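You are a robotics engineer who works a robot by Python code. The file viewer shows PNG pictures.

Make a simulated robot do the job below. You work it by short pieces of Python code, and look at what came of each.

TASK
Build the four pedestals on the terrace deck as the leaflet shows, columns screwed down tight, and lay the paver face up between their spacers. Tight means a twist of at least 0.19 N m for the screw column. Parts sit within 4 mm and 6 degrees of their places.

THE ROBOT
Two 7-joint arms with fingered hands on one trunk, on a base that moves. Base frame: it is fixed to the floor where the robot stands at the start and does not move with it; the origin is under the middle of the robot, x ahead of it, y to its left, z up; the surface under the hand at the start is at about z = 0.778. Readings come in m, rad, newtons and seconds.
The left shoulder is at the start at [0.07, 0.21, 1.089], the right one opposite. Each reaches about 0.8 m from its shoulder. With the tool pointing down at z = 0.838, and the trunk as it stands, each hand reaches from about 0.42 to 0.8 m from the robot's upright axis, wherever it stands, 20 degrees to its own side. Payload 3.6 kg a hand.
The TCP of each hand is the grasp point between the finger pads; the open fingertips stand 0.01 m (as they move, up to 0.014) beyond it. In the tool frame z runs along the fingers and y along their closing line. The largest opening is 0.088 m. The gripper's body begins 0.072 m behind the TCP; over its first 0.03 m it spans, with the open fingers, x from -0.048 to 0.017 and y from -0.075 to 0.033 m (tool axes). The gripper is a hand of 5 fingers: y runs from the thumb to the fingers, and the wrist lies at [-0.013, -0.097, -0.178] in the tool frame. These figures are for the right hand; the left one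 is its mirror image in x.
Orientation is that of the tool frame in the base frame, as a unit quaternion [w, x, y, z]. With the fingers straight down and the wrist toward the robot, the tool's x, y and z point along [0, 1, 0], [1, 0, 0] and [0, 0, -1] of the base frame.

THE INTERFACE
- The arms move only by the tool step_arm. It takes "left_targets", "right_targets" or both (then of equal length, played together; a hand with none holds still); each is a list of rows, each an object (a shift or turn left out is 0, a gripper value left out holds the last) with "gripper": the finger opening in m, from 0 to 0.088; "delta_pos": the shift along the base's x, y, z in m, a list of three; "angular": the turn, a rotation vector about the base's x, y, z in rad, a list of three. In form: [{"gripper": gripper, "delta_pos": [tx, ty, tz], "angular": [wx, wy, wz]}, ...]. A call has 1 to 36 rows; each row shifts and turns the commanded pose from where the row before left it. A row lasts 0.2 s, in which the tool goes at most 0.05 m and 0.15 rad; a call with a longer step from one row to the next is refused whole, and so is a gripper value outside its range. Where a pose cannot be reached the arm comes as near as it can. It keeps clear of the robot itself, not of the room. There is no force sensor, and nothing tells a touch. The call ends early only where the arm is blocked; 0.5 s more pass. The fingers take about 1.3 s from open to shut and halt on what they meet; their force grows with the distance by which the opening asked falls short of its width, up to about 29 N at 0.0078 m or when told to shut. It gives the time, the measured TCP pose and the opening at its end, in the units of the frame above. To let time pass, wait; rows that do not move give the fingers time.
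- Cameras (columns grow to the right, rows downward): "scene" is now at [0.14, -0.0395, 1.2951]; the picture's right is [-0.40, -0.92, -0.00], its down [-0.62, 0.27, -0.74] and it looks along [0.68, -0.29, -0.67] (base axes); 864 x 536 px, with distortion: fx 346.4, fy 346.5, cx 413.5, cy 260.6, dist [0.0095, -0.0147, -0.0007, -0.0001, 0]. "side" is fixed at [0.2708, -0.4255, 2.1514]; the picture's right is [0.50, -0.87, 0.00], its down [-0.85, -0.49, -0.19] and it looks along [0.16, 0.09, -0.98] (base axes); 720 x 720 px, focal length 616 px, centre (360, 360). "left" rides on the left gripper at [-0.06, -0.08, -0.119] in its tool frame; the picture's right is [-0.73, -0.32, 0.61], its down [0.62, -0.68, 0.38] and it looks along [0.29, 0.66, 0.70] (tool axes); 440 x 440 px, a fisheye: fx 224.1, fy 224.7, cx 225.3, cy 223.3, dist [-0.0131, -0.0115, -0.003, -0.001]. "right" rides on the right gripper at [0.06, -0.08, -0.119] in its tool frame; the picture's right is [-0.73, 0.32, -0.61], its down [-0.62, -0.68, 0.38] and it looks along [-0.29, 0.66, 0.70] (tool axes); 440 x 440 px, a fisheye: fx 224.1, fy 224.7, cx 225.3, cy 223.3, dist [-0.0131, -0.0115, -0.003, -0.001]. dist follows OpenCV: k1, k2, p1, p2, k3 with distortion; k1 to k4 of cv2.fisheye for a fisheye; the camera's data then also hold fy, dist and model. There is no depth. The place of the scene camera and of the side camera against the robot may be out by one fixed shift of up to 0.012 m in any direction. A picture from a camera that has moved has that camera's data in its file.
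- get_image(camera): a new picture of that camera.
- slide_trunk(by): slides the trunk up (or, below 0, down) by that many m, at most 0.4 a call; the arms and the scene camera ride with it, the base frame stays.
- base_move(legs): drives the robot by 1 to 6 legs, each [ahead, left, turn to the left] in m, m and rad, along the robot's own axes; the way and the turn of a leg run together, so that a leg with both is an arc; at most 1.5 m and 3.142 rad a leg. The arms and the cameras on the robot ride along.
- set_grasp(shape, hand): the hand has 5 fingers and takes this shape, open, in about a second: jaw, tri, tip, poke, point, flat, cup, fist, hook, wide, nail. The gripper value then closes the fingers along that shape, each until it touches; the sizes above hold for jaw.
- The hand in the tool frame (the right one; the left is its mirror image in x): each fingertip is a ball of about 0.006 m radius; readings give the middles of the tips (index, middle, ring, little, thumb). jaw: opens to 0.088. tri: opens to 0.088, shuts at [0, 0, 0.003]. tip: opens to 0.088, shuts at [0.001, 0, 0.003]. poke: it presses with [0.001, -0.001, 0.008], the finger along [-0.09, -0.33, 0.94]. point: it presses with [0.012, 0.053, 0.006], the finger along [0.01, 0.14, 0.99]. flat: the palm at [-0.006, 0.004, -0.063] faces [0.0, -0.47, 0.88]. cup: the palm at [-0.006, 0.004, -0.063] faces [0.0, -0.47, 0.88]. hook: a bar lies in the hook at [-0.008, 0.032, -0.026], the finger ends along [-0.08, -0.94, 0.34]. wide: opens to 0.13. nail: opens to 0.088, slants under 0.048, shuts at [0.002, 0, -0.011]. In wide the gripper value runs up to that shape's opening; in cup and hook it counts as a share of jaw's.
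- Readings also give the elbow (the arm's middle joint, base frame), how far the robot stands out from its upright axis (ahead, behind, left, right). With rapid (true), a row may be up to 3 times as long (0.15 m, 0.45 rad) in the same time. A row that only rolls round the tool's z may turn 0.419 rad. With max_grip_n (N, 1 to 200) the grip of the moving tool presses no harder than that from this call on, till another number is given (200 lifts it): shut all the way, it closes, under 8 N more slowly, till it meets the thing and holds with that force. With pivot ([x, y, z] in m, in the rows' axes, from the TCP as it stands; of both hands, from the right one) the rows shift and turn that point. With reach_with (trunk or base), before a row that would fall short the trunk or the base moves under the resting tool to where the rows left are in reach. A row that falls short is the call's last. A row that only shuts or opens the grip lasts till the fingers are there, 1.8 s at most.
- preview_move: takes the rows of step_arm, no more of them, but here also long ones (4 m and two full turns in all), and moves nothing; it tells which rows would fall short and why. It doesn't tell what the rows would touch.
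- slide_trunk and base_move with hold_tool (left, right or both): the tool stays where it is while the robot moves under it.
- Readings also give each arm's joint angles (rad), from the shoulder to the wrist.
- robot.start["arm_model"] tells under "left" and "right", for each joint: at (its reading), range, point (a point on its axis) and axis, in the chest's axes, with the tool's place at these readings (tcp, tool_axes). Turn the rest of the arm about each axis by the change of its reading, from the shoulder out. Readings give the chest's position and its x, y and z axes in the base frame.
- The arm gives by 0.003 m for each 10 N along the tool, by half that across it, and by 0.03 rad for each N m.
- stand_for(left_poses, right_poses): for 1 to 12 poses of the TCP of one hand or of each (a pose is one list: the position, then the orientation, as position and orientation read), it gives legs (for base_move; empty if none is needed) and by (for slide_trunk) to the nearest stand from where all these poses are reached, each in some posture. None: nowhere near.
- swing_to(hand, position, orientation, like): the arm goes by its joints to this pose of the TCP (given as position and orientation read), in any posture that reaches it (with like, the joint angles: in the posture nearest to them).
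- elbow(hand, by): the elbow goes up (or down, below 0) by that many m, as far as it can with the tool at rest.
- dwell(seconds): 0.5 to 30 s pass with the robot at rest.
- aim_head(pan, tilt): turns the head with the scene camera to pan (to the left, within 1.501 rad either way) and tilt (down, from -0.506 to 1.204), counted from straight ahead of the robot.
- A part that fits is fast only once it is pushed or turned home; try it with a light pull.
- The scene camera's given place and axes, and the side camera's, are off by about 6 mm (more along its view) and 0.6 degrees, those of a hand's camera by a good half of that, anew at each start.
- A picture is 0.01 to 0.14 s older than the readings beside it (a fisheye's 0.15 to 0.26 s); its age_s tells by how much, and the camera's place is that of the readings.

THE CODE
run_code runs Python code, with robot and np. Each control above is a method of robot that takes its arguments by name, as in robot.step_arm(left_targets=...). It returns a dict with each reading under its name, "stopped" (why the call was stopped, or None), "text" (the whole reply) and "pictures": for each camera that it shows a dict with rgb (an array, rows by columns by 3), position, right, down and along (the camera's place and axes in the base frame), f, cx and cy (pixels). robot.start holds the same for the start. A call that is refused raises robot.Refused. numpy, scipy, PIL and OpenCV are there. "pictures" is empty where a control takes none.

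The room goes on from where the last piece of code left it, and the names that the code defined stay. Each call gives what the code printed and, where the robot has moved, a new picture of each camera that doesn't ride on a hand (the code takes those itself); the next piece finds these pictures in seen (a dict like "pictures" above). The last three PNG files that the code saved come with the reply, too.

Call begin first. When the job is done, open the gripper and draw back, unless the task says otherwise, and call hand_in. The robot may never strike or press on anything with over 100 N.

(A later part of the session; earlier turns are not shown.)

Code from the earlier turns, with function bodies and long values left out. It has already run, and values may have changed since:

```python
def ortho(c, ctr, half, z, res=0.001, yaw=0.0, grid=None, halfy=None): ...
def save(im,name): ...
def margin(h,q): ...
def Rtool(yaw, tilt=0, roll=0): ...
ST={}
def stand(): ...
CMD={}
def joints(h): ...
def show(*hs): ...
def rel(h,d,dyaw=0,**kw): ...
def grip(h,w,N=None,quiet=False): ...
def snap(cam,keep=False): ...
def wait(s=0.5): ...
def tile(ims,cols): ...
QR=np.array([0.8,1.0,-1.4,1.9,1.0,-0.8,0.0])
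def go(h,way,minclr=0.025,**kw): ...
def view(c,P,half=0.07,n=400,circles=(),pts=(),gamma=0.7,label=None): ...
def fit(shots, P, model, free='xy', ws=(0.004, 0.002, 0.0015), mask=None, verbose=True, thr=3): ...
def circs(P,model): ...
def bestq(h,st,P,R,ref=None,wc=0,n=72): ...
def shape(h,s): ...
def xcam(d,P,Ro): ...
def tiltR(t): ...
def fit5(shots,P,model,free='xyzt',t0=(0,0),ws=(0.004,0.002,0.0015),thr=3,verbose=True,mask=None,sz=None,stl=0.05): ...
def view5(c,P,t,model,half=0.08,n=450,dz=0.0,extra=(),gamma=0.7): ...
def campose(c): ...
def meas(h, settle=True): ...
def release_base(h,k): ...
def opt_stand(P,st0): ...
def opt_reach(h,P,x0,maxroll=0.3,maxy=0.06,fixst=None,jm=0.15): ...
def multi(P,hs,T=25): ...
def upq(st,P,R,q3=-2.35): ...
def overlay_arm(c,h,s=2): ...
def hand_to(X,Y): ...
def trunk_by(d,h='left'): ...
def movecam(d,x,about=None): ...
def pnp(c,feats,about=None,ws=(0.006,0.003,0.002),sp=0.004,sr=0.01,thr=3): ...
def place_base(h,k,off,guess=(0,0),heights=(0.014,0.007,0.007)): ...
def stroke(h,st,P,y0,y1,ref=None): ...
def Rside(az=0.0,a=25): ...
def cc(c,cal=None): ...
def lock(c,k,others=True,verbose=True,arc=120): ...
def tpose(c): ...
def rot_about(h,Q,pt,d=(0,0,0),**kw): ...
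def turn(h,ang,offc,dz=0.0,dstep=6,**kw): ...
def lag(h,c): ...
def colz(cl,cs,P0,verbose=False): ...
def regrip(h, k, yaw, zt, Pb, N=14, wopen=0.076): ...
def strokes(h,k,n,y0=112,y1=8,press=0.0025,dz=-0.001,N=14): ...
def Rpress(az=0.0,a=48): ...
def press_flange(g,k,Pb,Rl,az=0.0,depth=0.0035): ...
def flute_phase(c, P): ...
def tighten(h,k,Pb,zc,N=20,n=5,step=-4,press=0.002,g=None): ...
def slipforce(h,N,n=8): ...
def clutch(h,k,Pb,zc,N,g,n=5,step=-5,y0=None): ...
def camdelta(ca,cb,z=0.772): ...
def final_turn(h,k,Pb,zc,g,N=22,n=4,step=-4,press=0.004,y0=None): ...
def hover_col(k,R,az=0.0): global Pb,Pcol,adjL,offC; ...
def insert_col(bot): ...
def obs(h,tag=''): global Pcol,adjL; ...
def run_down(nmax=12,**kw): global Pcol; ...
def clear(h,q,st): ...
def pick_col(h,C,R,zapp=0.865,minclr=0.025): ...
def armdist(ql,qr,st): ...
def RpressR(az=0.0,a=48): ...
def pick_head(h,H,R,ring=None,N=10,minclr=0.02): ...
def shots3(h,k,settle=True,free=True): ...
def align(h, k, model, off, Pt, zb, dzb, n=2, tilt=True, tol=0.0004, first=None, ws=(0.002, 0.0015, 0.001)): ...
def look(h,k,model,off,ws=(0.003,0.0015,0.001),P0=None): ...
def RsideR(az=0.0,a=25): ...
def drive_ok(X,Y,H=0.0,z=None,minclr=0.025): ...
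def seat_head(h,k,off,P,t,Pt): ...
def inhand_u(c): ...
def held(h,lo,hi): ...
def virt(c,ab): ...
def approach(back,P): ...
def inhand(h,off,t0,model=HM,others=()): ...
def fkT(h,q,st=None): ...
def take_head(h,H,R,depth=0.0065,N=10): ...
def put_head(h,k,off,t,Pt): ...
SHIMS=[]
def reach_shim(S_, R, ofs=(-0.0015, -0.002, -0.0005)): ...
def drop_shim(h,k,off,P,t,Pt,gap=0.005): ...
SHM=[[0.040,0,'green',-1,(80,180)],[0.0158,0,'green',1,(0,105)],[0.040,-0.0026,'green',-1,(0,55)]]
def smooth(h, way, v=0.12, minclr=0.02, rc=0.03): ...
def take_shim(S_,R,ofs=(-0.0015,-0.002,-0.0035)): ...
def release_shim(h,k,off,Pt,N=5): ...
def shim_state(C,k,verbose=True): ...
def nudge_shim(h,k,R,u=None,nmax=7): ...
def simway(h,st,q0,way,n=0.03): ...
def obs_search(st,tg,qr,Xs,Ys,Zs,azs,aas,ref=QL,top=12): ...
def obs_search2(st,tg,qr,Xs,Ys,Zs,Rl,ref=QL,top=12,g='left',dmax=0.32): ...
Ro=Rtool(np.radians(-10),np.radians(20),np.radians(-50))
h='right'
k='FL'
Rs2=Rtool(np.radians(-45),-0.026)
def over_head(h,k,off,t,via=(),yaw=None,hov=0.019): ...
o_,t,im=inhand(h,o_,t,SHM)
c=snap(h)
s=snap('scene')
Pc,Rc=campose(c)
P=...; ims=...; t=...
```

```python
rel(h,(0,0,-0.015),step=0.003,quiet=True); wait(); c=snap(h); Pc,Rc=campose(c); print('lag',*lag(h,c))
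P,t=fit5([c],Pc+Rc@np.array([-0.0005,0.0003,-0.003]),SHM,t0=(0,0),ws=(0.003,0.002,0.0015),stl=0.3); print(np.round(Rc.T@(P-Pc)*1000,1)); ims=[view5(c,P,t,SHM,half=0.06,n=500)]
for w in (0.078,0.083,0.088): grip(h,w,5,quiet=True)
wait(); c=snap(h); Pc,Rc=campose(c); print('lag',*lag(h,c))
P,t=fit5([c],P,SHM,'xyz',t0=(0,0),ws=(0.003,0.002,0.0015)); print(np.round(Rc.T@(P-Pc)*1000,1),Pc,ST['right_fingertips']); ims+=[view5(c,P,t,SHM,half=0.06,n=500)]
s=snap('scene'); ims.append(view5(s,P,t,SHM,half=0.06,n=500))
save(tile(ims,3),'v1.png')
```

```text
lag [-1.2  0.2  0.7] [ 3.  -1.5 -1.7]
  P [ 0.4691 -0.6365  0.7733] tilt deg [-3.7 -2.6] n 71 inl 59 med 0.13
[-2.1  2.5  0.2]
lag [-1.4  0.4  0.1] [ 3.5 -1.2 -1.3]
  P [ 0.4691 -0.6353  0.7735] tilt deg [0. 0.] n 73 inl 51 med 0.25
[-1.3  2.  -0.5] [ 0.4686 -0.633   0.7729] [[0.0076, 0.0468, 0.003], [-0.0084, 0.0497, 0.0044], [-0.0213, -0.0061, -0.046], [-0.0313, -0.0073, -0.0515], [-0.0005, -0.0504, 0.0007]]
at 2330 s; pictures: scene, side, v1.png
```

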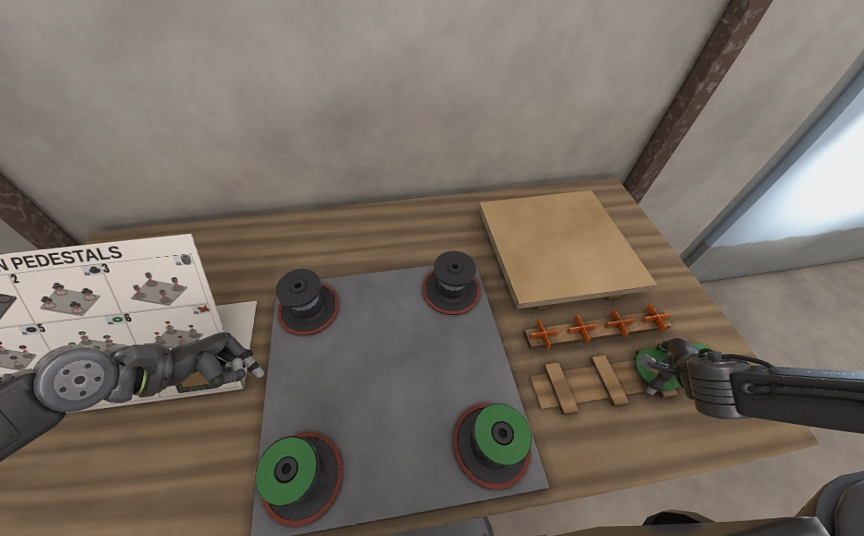

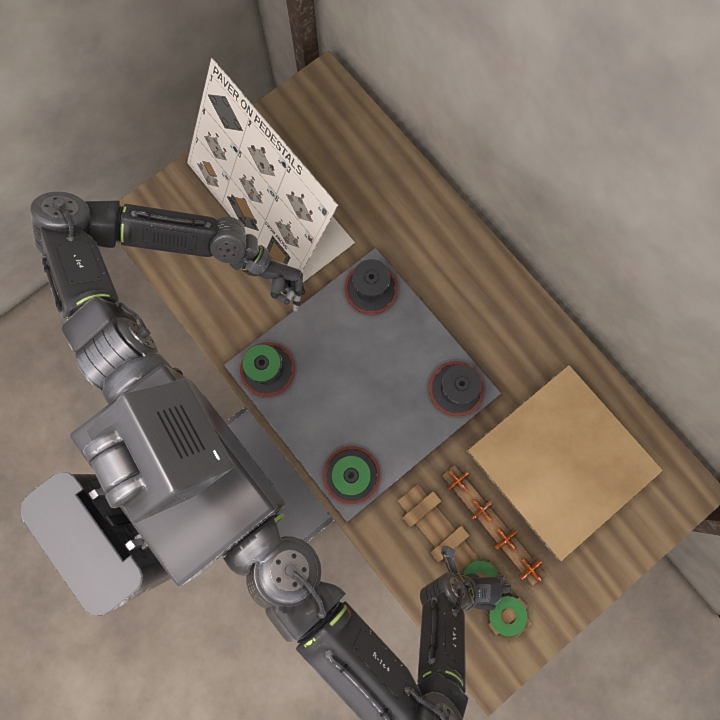

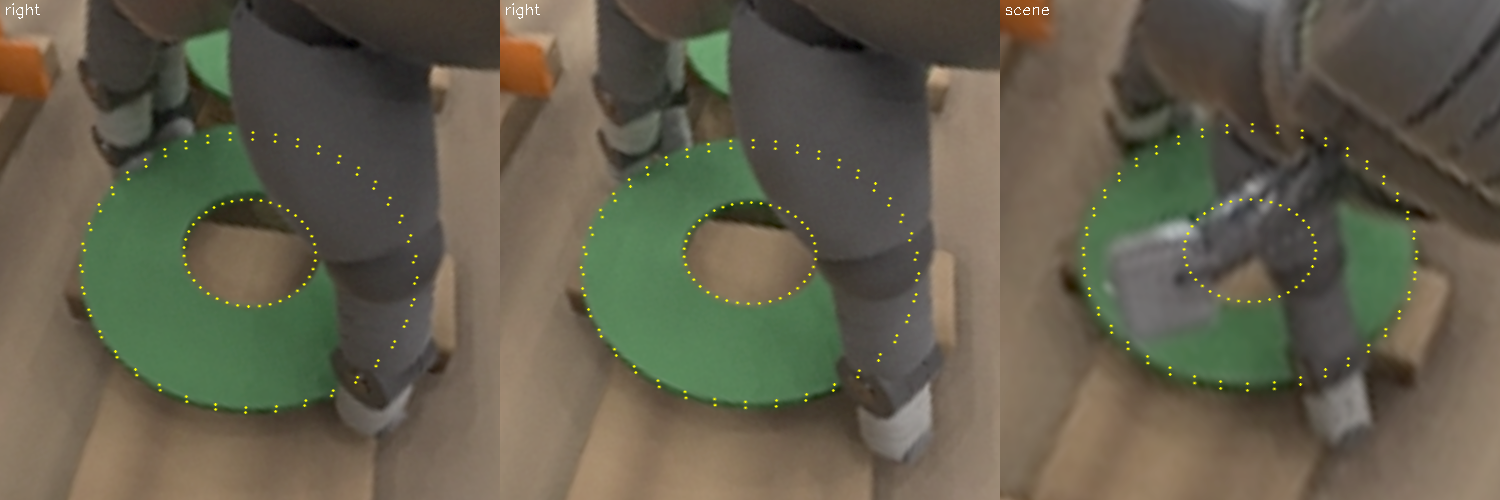

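```python
rel(h,(0,0,0.012),step=0.004,quiet=True); print(ST['right_fingertips']); c1=meas(h)
go(h,[((0.468,-0.633,0.80),CMD[h][1])],quiet=True); c2=meas(h)
go(h,[((0.42,-0.60,0.80),Rtool(np.radians(-45),-0.026))],quiet=True); c3=meas(h)
P,t=fit5([c1,c2,c3],np.array([0.469,-0.635,0.775]),SHM,'xyz',ws=(0.003,0.002,0.0015)); SHIMS[2]=P
save(tile([ortho(cc(c_),(0.466,-0.58),0.1,0.7645,0.0004,grid=0.02) for c_ in (c1,c2,c3)],3),'v.png')
save(tile([view(c_,np.array([0.466,-0.56,0.77]),0.08,500) for c_ in (c1,c2,c3)],3),'v1.png')
```

```text
[[0.0076, 0.0468, 0.003], [-0.0084, 0.0497, 0.0044], [-0.0213, -0.0061, -0.046], [-0.0313, -0.0073, -0.0515], [-0.0005, -0.0504, 0.0007]]
  P [ 0.4688 -0.6338  0.7762] tilt deg [0. 0.] n 257 inl 169 med 0.38
at 2335 s; pictures: scene, side, v.png, v1.png
```

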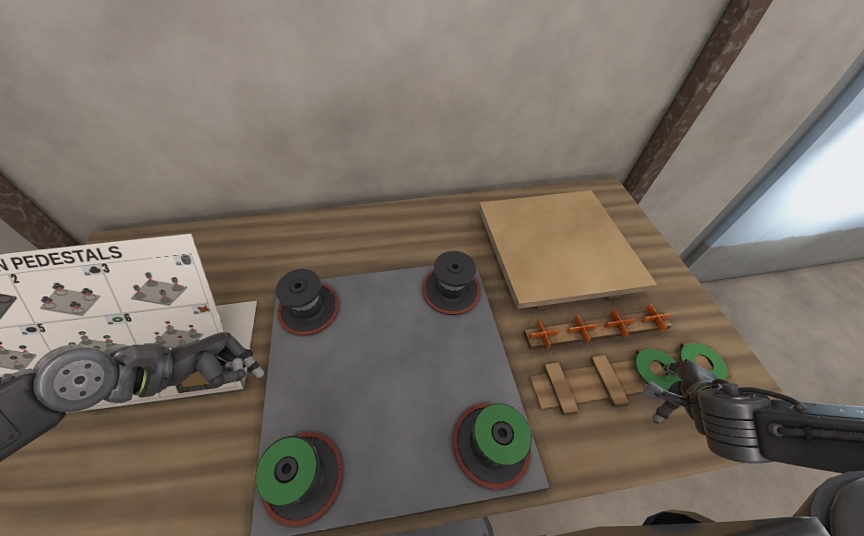

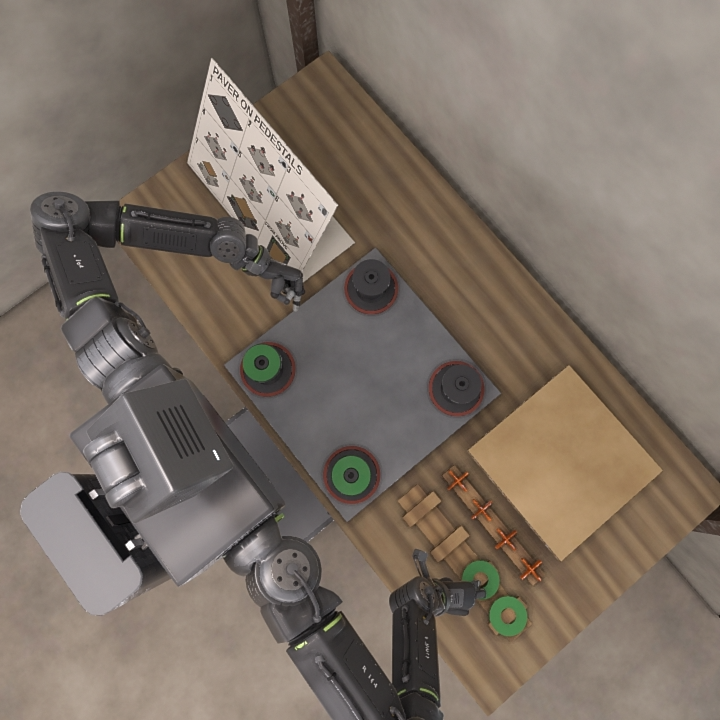

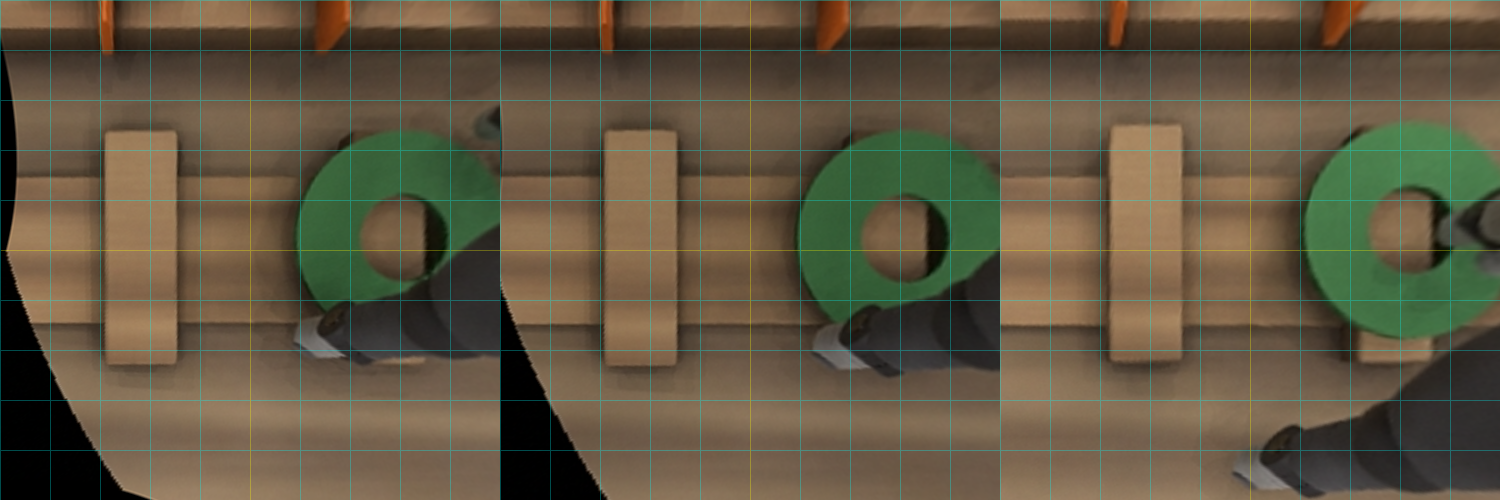

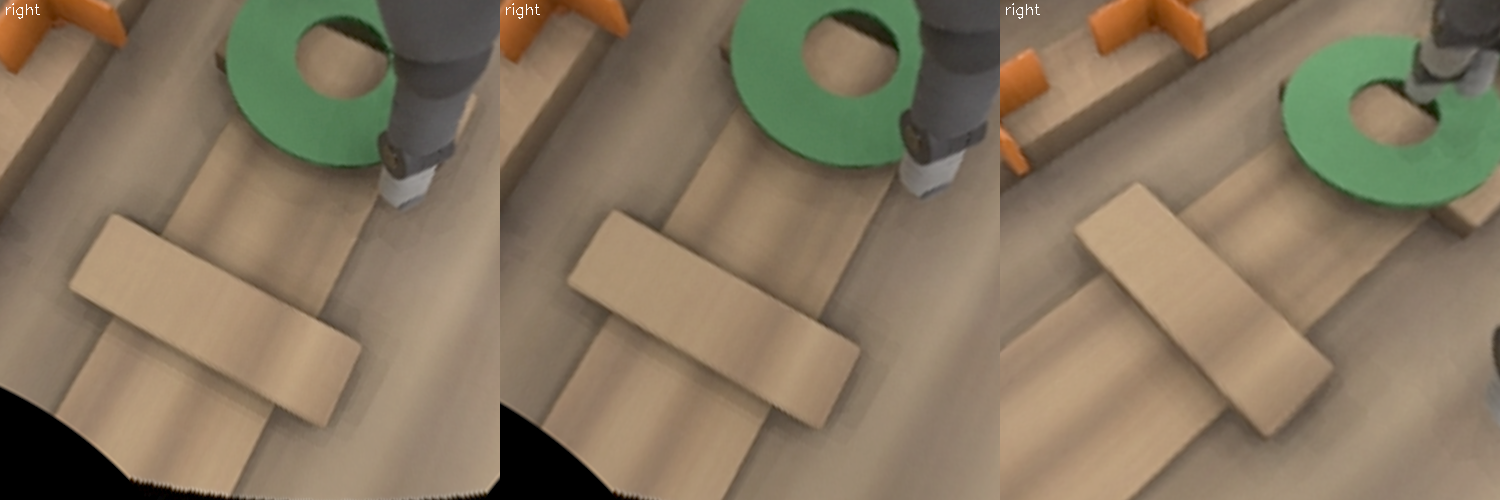

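```python
go(h,[((0.468,-0.633,0.82),Rs2)],quiet=True); shape(h,'tri'); print(ST['right_fingertips'])
def take_shim2(S_,R,ofs=(-0.001,-0.001,-0.0038),N=5):
    o=R@np.array(ofs); grip(h,0.088,N,quiet=True); P=np.array([S_[0],S_[1],0.776])
    go(h,[((P[0]-o[0],P[1]-o[1],max(0.82,min(0.92,CMD[h][0][2]))),R),((P[0]-o[0],P[1]-o[1],0.82),R)],quiet=True); c=meas(h)
    P,_=fit([c],P,SHM,'xy',ws=(0.004,0.002,0.0015),verbose=False)
    go(h,[((P[0]-o[0],P[1]-o[1],0.789),R)],step=0.012,quiet=True); c=meas(h)
    P,_=fit([c],P,SHM,'xy',ws=(0.003,0.0015))
    go(h,[(P-o+[0,0,0.003],R)],step=0.005,quiet=True); c0=meas(h)
    P,_=fit([c0],P,SHM,'xy',ws=(0.002,0.0015)); e=P-o-campose(c0)[0]; print('  to go',np.round(e*1000,1))
    rel(h,np.clip(e,-0.004,0.004),step=0.002,quiet=True); wait(); c0=snap(h); Pc,Rc=campose(c0); Q,_=fit([c0],P,SHM,'xy',ws=(0.002,0.0015)); print('  rel',np.round(Rc.T@(Q-Pc)*1000,1),'lag',*lag(h,c0),ST[h+'_fingertips'])
    if lag(h,c0)[0][2]>1.2: rel(h,(0,0,0.001),quiet=True)
    grip(h,0.0,N,quiet=True); wait(); held(h,0.082,0.091); ims=[view(c0,P,0.06,400,circs(P,SHM[:2]))]
    for i in range(3):
        if i==1: rel(h,(0,0,0.012),step=0.004,quiet=True)
        wait(1.0); c=snap(h); Pc,Rc=campose(c)
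        Q,t=fit5([c],Pc+Rc@np.array([-0.001,0.0005,-0.0035]),SHM,'xyt',ws=(0.003,0.002,0.0015),stl=0.3); o_=Rc.T@(Q-Pc); print(np.round(o_*1000,1),np.round(Rc.T@tiltR(t)@[0,0,1],3),np.round(ST[h+'_fingertips'],4)[[0,1,4]].tolist()); ims.append(view5(c,Q,t,SHM,half=0.06,n=400))
    save(tile(ims,4),'v1.png'); return o_,t
offS,t=take_shim2(SHIMS[2],Rs2)
```

```text
right tri [[0.0076, 0.0468, 0.003], [-0.0084, 0.0497, 0.0044], [-0.0213, -0.0061, -0.046], [-0.0313, -0.0073, -0.0515], [-0.0005, -0.0504, 0.0007]] 0.0822
[[0.0076, 0.0468, 0.003], [-0.0084, 0.0497, 0.0044], [-0.0213, -0.0061, -0.046], [-0.0313, -0.0073, -0.0515], [-0.0005, -0.0504, 0.0007]]
  P [ 0.468  -0.6338  0.776 ] n 83 inl 63 med px 0.17 
  P [ 0.4688 -0.634   0.776 ] n 76 inl 55 med px 0.22 
  to go [ 0.1 -0.3 -3.3]
  P [ 0.4677 -0.6334  0.776 ] n 74 inl 51 med px 0.25 
  rel [-0.5 -1.  -4.7] lag [-1.5 -0.1 -0.7] [ 0.5 -1.3 -0.6] [[0.0076, 0.0468, 0.003], [-0.0084, 0.0497, 0.0044], [-0.0213, -0.0061, -0.046], [-0.0313, -0.0073, -0.0515], [0.0005, -0.0503, 0.0012]]
  P [ 0.468  -0.6338  0.7765] tilt deg [ 0.6 -2.1] n 69 inl 52 med 0.24
[-1.9 -0.6 -3.5] [-0.033  0.007 -0.999] [[0.007, 0.04, 0.0024], [-0.0069, 0.0424, 0.0033], [-0.0003, -0.0447, 0.002]]
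  P [ 0.4696 -0.6336  0.7863] tilt deg [ 3.7 -5. ] n 73 inl 60 med 0.16
[-1.5  0.2 -3.5] [-0.107  0.008 -0.994] [[0.0079, 0.0411, 0.0025], [-0.0081, 0.0437, 0.0027], [0.0007, -0.0441, 0.0026]]
  P [ 0.4691 -0.6342  0.7863] tilt deg [ 2.3 -4.4] n 71 inl 67 med 0.26
[-2.4  0.3 -3.5] [-0.083 -0.001 -0.997] [[0.0064, 0.0407, 0.0032], [-0.0081, 0.0437, 0.0027], [-0.0002, -0.044, 0.0021]]
at 2348 s; pictures: scene, side, v1.png
```

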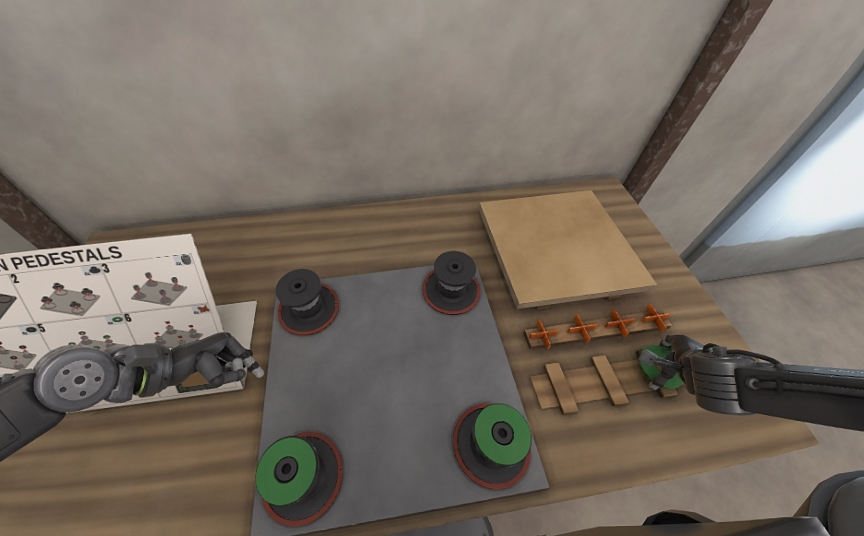

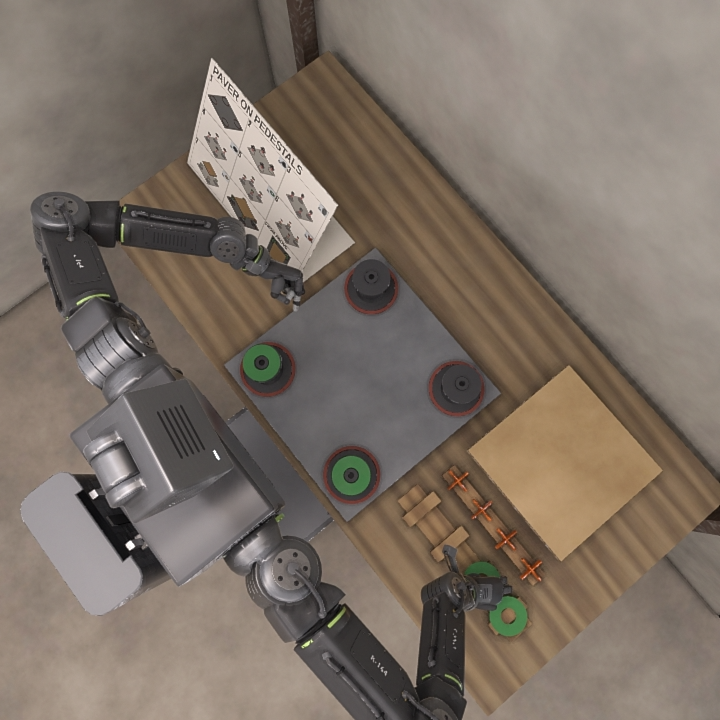

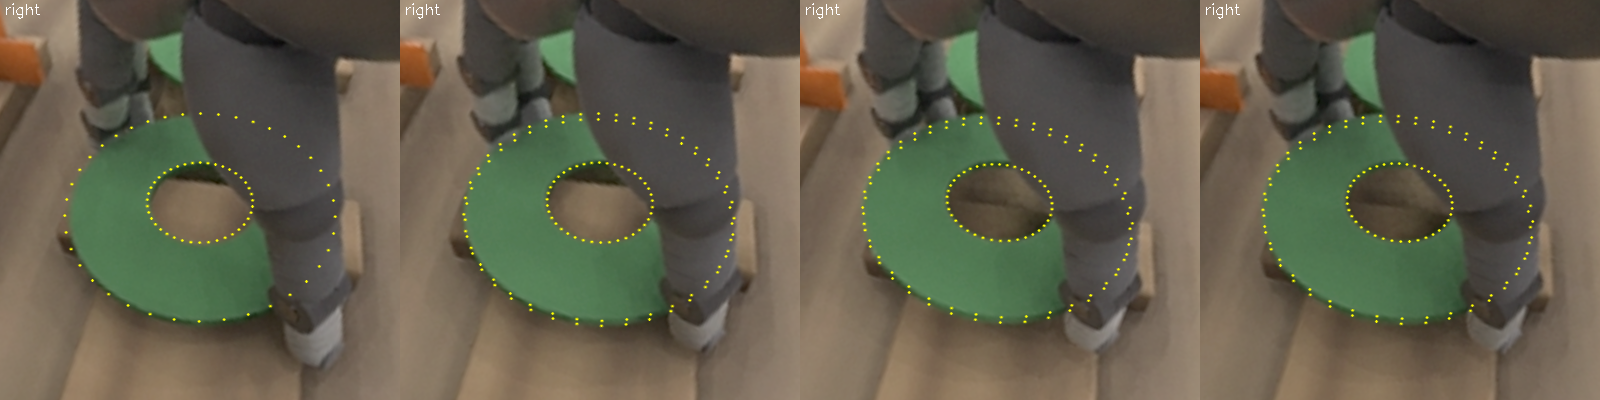

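```python
def shim_inhand():
    c=snap(h); Pc,Rc=campose(c)
    Q,t=fit5([c],Pc+Rc@np.array([-0.001,0.0005,-0.0035]),SHM,'xyt',ws=(0.003,0.002,0.0015),stl=0.3,verbose=False); o_=Rc.T@(Q-Pc); print(np.round(o_*1000,1),np.round(Rc.T@tiltR(t)@[0,0,1],3),np.round(ST[h+'_fingertips'],4)[[0,1,4]].tolist()); return o_,t,view5(c,Q,t,SHM,half=0.06,n=400)
ims=[]
for i in range(3):
    wait(3.0); offS,t,im=shim_inhand(); ims.append(im)
save(tile(ims,3),'v1.png')
```

```text
[-2.2  0.2 -3.5] [-0.071  0.006 -0.997] [[0.0064, 0.0407, 0.0032], [-0.0073, 0.0424, 0.0033], [-0.0002, -0.044, 0.0021]]
[-2.  -0.1 -3.5] [-0.054 -0.007 -0.999] [[0.0075, 0.041, 0.0032], [-0.0078, 0.0428, 0.0028], [0.0004, -0.044, 0.003]]
[-2.2  0.1 -3.5] [-0.052  0.001 -0.999] [[0.0069, 0.0413, 0.0035], [-0.0078, 0.0428, 0.0028], [-0.0005, -0.0437, 0.0021]]
at 2357 s; pictures: scene, side, v1.png
```

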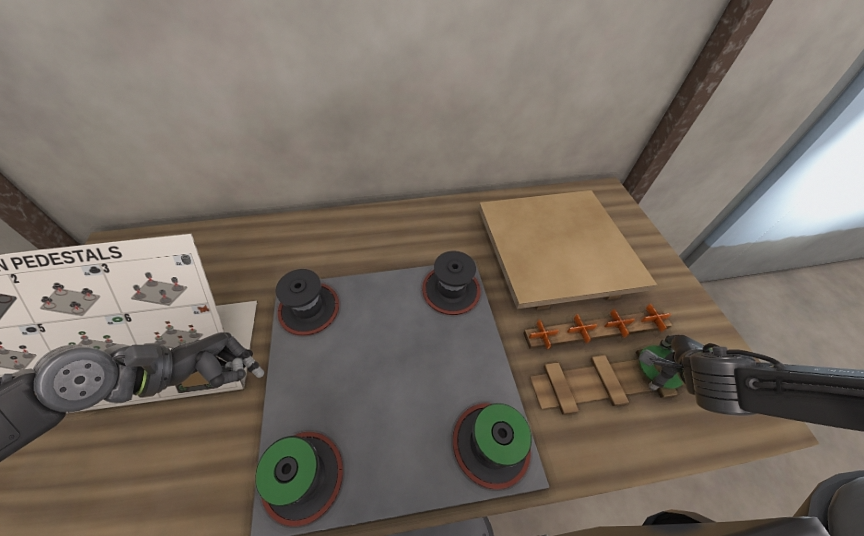

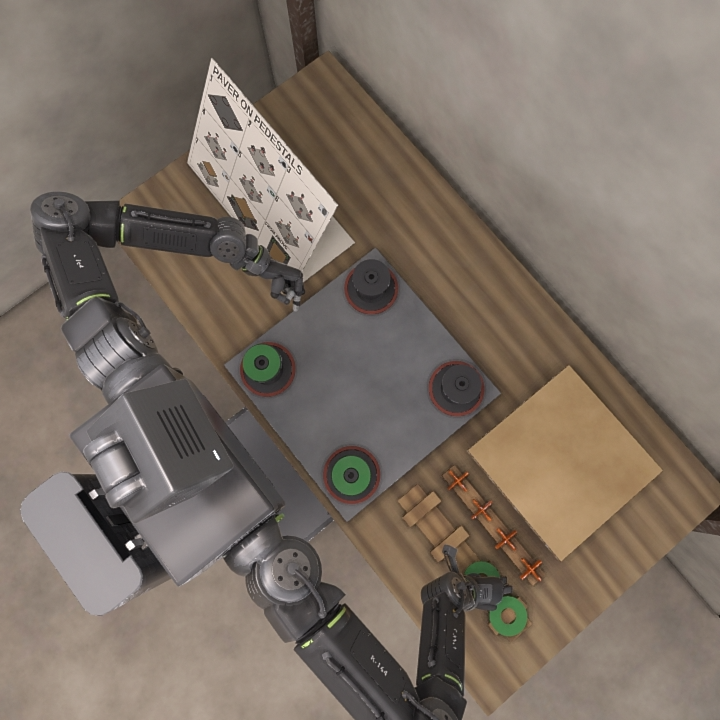

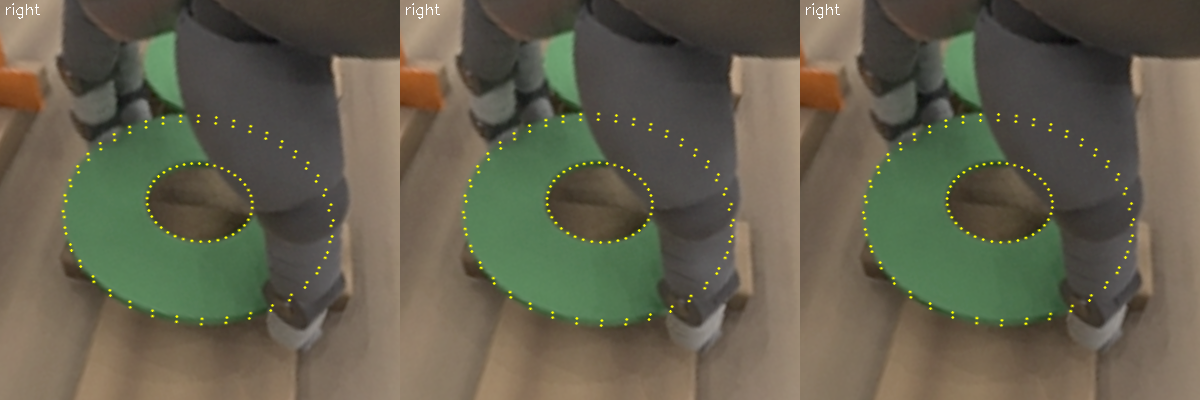

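```python
offS,P,t,Pt=over_head(h,k,offS,t,via=[(0.56,-0.42,0),(0.58,-0.15,30)],yaw=45); show(h)
```

```text
part [0.6963 0.0199 0.8952] tilt [-0.5 -0.5] to go [  1.2  -0.4 -11.4] off [-2.  -0.1 -4. ]
  part [0.6986 0.0186 0.884 ] tilt [-0.3  0.2] to go [-1.1  1.  -0.2] off [-1.9 -0.4 -4.5]
  part [0.6979 0.0198 0.8842] tilt [-0.2  0.1] to go [-0.4 -0.2 -0.4] off [-2.  -0.2 -4.2]
R [0.6962 0.0226 0.8789] ypr [44.9 -0.2 -2.4] w 0.0717 err mm [ 0.   0.9 -1.2] mrad [0 0 1] q [ 1.3   0.01 -1.73  1.25  0.89 -0.82  0.72] clr [0.064 0.108 0.132]
at 2370 s; pictures: scene, side, v0.png
```

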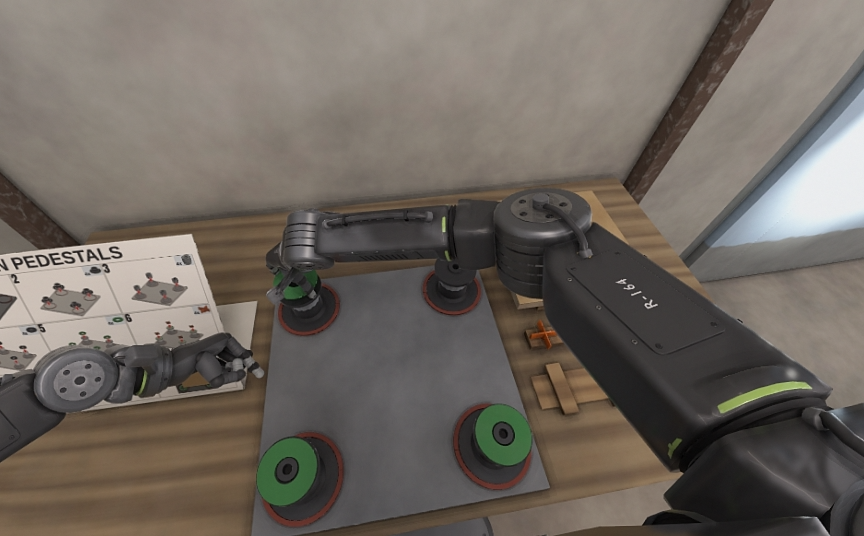

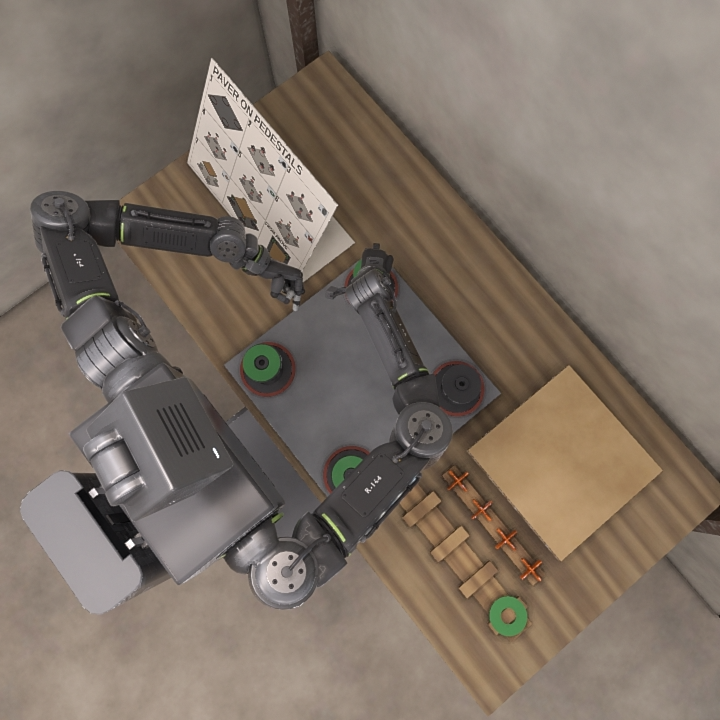

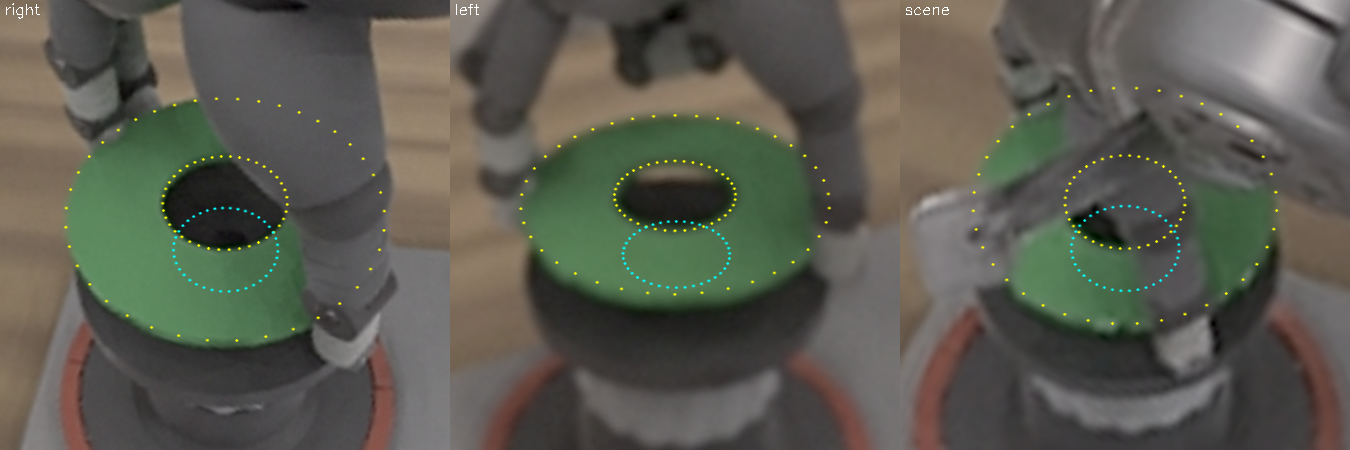

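```python
yt=CMD[h][1][:,1]*[1,1,0]
P,t=release_shim(h,k,offS,Pt+0.0012*yt)
C=shots3(h,k); shim_state(C,k)
```

```text
P [0.6982 0.0199 0.884 ] tilt deg [-0.1 -0.4] n 217 inl 190 med 0.23
  tips over head [14.5 15.9 15.9]
  move [ 0.2  0.5 -8. ] 0.9 [7.2 8.6 7.2]
  P [0.6986 0.0202 0.876 ] tilt deg [-0.1 -0.6] n 212 inl 182 med 0.2
  tips over head [6.5 7.8 7.1]
  move [-0.2  0.2  0.7] 0.0 [7.2 8.6 7.8]
  P [0.6976 0.0192 0.8654] tilt deg [0.3 0.3] n 284 inl 282 med 0.12
  shim [0.6976 0.0192 0.8654] tilt [0.3 0.4] off hub [ 0.2 -0. ]
at 2387 s; pictures: scene, side, v.png
```

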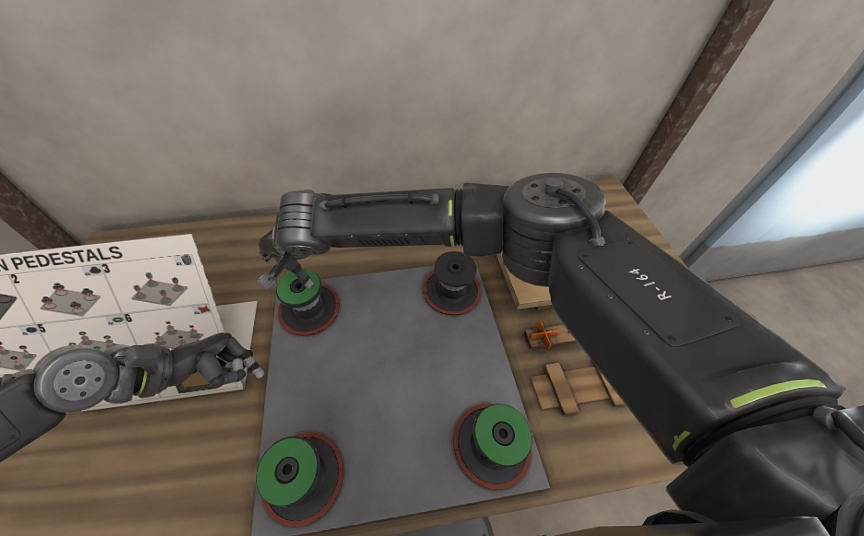

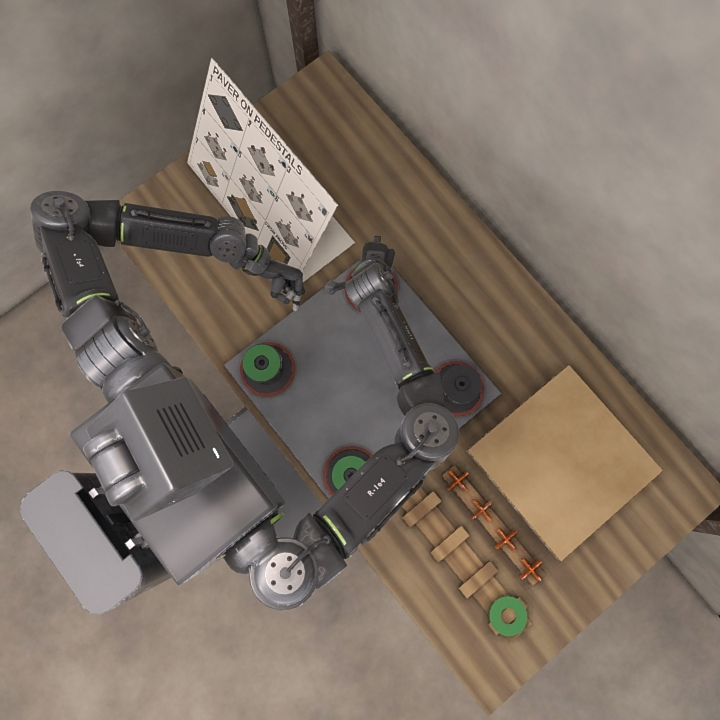

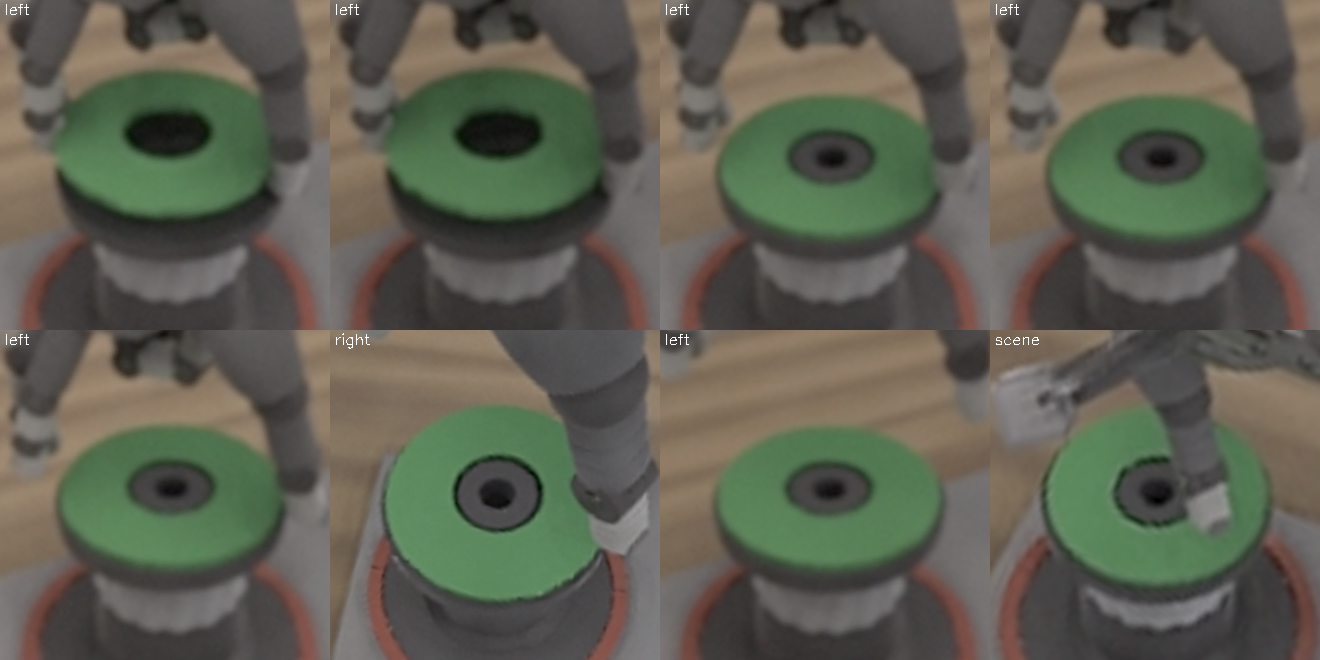

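```python
st=stand(); k='FR'
R20=Rtool(np.radians(15),-0.026)
qr=bestq('right',st,np.array([0.698,-0.287,0.87]),R20,QR); print(np.round(qr,2),margin('right',qr))
q4=bestq('right',st,np.array([0.466,-0.725,0.775]),Rs2,QR); print(np.round(q4,2),margin('right',q4))
Rl=[((y,t_,r_),Rtool(np.radians(y),np.radians(t_),np.radians(r_))) for y in (-50,-30,-10,10) for t_ in (0,20) for r_ in (-25,-50)]
out=obs_search2(st,np.array([0.698,-0.287,0.865]),qr,[0.56,0.6,0.64],[-0.1,-0.14,-0.18],[0.89,0.92],Rl,ref=joints('left'),top=25); print(len(out))
```

```text
[ 1.13  0.85 -1.57  1.82  0.62 -0.89  1.02] 0.5258187637464427
[-0.47  1.62 -0.63  1.64 -0.03 -0.49  2.31] 0.6866304750302827
(0.244, 25, 0.6, -0.18, 0.89, (-10, 20, -25), 0.57, 0.123, 0.041, [1.4, 0.41, -1.86, 1.8, 1.05, -0.85, 1.62])
(0.247, 32, 0.64, -0.14, 0.89, (-10, 20, -25), 0.53, 0.116, 0.071, [1.3, 0.51, -1.7, 1.7, 1.15, -0.88, 1.34])
(0.248, 23, 0.6, -0.18, 0.89, (-30, 20, -25), 0.51, 0.123, 0.05, [1.27, 0.41, -1.67, 1.67, 1.29, -0.9, 0.98])
(0.249, 24, 0.6, -0.18, 0.89, (-50, 20, -50), 0.46, 0.08, 0.062, [1.11, 0.39, -1.5, 1.34, 1.95, -0.96, 0.21])
(0.249, 24, 0.6, -0.18, 0.89, (-50, 20, -25), 0.57, 0.123, 0.044, [1.4, 0.33, -1.82, 1.51, 1.69, -0.84, 0.43])
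(0.253, 28, 0.64, -0.14, 0.89, (-30, 20, -25), 0.54, 0.102, 0.082, [1.31, 0.47, -1.69, 1.56, 1.46, -0.87, 0.76])
(0.257, 26, 0.64, -0.14, 0.89, (-50, 20, -25), 0.55, 0.102, 0.081, [1.42, 0.37, -1.84, 1.38, 1.86, -0.87, 0.2])
(0.258, 20, 0.6, -0.18, 0.89, (-30, 20, -50), 0.61, 0.091, 0.079, [0.93, 0.52, -1.33, 1.61, 1.5, -0.81, 0.75])
(0.262, 26, 0.6, -0.18, 0.92, (10, 20, -25), 0.47, 0.153, 0.041, [1.59, 0.36, -1.99, 1.93, 0.95, -0.94, 2.23])
(0.262, 28, 0.64, -0.14, 0.89, (-10, 0, -25), 0.52, 0.122, 0.077, [1.06, 0.61, -1.54, 1.91, 0.53, -0.89, 1.52])
(0.262, 32, 0.56, -0.18, 0.89, (10, 20, -25), 0.41, 0.123, 0.052, [1.51, 0.35, -2.03, 2.02, 0.78, -1.0, 2.37])
(0.264, 19, 0.6, -0.18, 0.89, (-10, 20, -50), 0.58, 0.102, 0.078, [0.71, 0.55, -1.15, 1.83, 0.94, -0.84, 1.33])
(0.264, 31, 0.56, -0.18, 0.89, (-50, 20, -50), 0.52, 0.094, 0.059, [1.07, 0.47, -1.51, 1.54, 1.85, -0.89, 0.34])
(0.264, 32, 0.6, -0.14, 0.89, (-10, 20, -25), 0.49, 0.123, 0.074, [1.28, 0.56, -1.72, 1.87, 1.03, -0.92, 1.49])
(0.264, 33, 0.64, -0.14, 0.92, (10, 20, -25), 0.47, 0.148, 0.078, [1.49, 0.5, -1.87, 1.85, 1.01, -0.94, 1.96])
(0.265, 19, 0.6, -0.18, 0.89, (-10, 0, -25), 0.44, 0.128, 0.055, [1.17, 0.5, -1.73, 1.98, 0.42, -0.97, 1.8])
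(0.266, 34, 0.64, -0.14, 0.92, (10, 0, -25), 0.27, 0.158, 0.064, [1.42, 0.49, -1.9, 2.02, 0.46, -1.14, 2.21])
(0.267, 21, 0.6, -0.18, 0.92, (-10, 20, -25), 0.54, 0.153, 0.048, [1.47, 0.43, -1.84, 1.84, 1.12, -0.88, 1.62])
(0.267, 22, 0.6, -0.18, 0.89, (10, 20, -50), 0.52, 0.102, 0.072, [0.8, 0.59, -1.37, 1.98, 0.43, -0.89, 2.1])
(0.267, 29, 0.56, -0.18, 0.89, (-10, 20, -25), 0.51, 0.123, 0.053, [1.39, 0.44, -1.87, 1.95, 0.93, -0.9, 1.77])
(0.269, 22, 0.64, -0.14, 0.89, (-50, 20, -50), 0.44, 0.049, 0.091, [1.25, 0.39, -1.7, 1.15, 2.26, -0.97, -0.04])
(0.269, 29, 0.6, -0.14, 0.89, (-30, 20, -25), 0.54, 0.119, 0.083, [1.29, 0.53, -1.7, 1.74, 1.34, -0.87, 0.92])
(0.27, 19, 0.6, -0.18, 0.92, (-30, 20, -25), 0.47, 0.137, 0.041, [1.33, 0.43, -1.66, 1.72, 1.34, -0.94, 1.0])
(0.27, 20, 0.6, -0.18, 0.92, (-50, 20, -50), 0.54, 0.088, 0.057, [1.28, 0.41, -1.68, 1.4, 2.12, -0.87, 0.21])
(0.27, 28, 0.56, -0.18, 0.89, (-30, 20, -25), 0.49, 0.123, 0.043, [1.25, 0.45, -1.69, 1.83, 1.18, -0.92, 1.13])
139
at 2387 s; pictures: none, as the robot has not moved
```

```python
smooth('right',[((0.6,-0.15,0.92),Rtool(np.radians(30),-0.026)),((0.58,-0.45,0.92),Rtool(0,-0.026)),((0.466,-0.725,0.90),Rs2),((0.466,-0.725,0.84),Rs2)],v=0.15); show('right')
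Ro2=Rtool(np.radians(-15),np.radians(20),np.radians(-45))
go('left',[((0.52,0.04,0.93),Ro),((0.56,-0.08,0.93),Ro2),((0.60,-0.16,0.90),Ro2)]); meas('left')
offS,t=take_shim2(SHIMS[3],Rs2)
```

```text
R [ 0.4644 -0.7262  0.8434] ypr [-44.8  -1.8   0.2] w 0.0806 err mm [-1.6 -1.2  0.1] mrad [-1 -6  4] q [ 1.26  1.84 -2.04  1.84  0.39 -0.56  1.66] clr [0.702 0.302 0.093]
L [ 0.6005 -0.1603  0.9009] ypr [-15.1  20.  -44.9] w 0.0001 err mm [ 0.5 -0.3  0.9] mrad [ 1 -1 -2] q [ 0.65  0.52 -0.97  1.84  1.03 -1.05  1.08] clr [0.119 0.115 0.119]
  P [ 0.4667 -0.7258  0.776 ] n 83 inl 57 med px 0.25 
  P [ 0.4661 -0.726   0.776 ] n 76 inl 58 med px 0.2 
  to go [ 0.9  0.9 -3.7]
  P [ 0.4652 -0.7253  0.776 ] n 72 inl 50 med px 0.24 
  rel [-1.5 -0.5 -4.2] lag [-1.8  0.8 -0.1] [ 2.9 -0.3 -0.5] [[0.0085, 0.0488, 0.0018], [-0.0076, 0.05, 0.0036], [-0.0215, -0.0063, -0.0475], [-0.0299, -0.0069, -0.0525], [0.0, -0.0501, 0.0009]]
  P [ 0.4651 -0.7263  0.7757] tilt deg [ 0.4 -0.3] n 73 inl 55 med 0.26
[-1.6 -1.  -3.5] [-0.006  0.029 -1.   ] [[0.0087, 0.0415, 0.0047], [-0.0078, 0.0452, 0.0022], [-0.0009, -0.0457, 0.0037]]
  P [ 0.4651 -0.7251  0.7881] tilt deg [ 2.6 -2.7] n 72 inl 57 med 0.24
[-1.8 -1.2 -3.5] [-0.061  0.026 -0.998] [[0.0072, 0.0416, 0.0028], [-0.0079, 0.0431, 0.0035], [0.0004, -0.0443, 0.0032]]
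  P [ 0.4649 -0.7258  0.7881] tilt deg [ 2.6 -2.3] n 72 inl 57 med 0.2
[-2.4 -0.8 -3.5] [-0.056  0.031 -0.998] [[0.0072, 0.0416, 0.0028], [-0.0079, 0.0431, 0.0035], [-0.0021, -0.0448, 0.0021]]
at 2415 s; pictures: scene, side, v1.png
```

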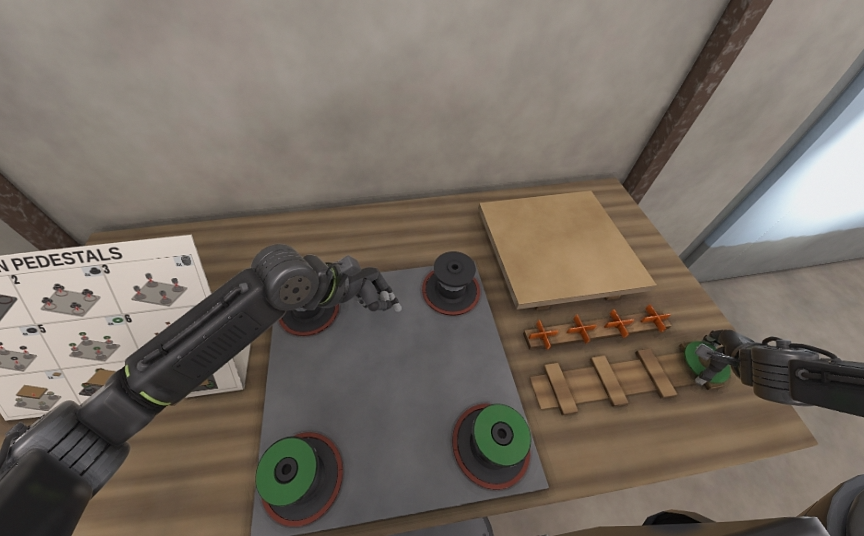

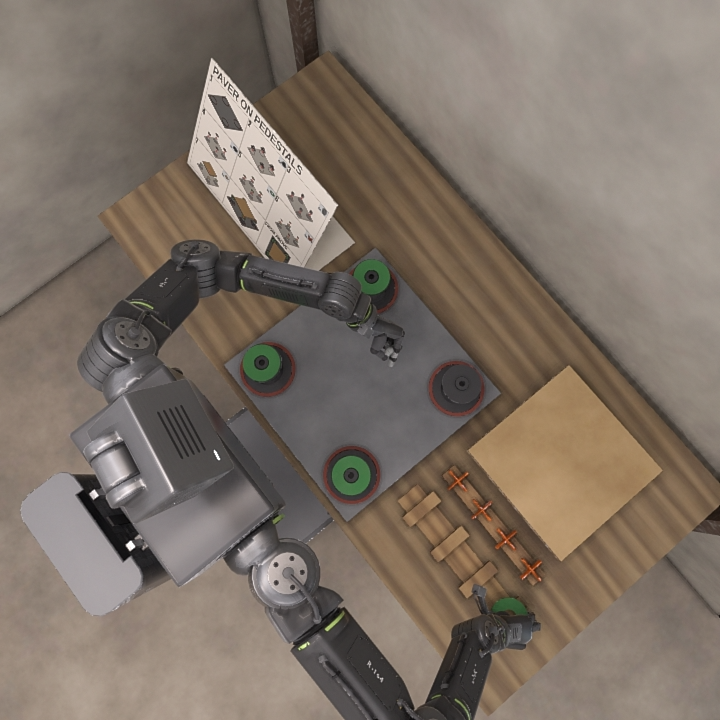

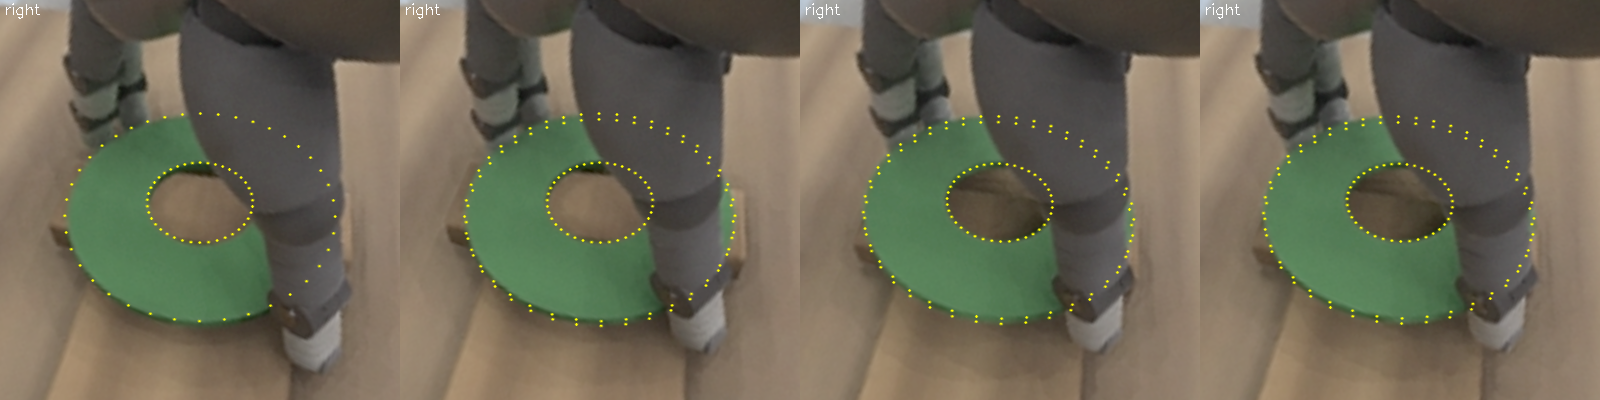

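```python
wait(3.0); offS,t,im=shim_inhand()
assert np.hypot(*t)<0.11
offS,P,t,Pt=over_head(h,k,offS,t,via=[(0.56,-0.55,-15)],yaw=15); show(h)
```

```text
[-2.2 -0.6 -3.5] [-0.052  0.037 -0.998] [[0.0073, 0.0413, 0.0032], [-0.008, 0.0414, 0.0035], [-0.0008, -0.0435, 0.0022]]
  part [ 0.6967 -0.2856  0.8942] tilt [-0.5 -0.2] to go [  1.1  -1.  -10.4] off [-2.2 -0.8 -3.6]
  part [ 0.6985 -0.2873  0.8841] tilt [-0.7 -0.4] to go [-0.7  0.8 -0.3] off [-2.2 -0.7 -3.7]
  part [ 0.6975 -0.2871  0.8845] tilt [0.3 0.2] to go [ 0.3  0.5 -0.7] off [-2.3 -0.6 -3.6]
R [ 0.6968 -0.2855  0.88  ] ypr [14.7 -1.9 -1.7] w 0.0725 err mm [-0.4 -0.9 -0.1] mrad [ 0  0 -1] q [ 1.25  0.84 -1.69  1.86  0.61 -0.92  1.11] clr [0.357 0.105 0.131]
at 2427 s; pictures: scene, side, v0.png
```

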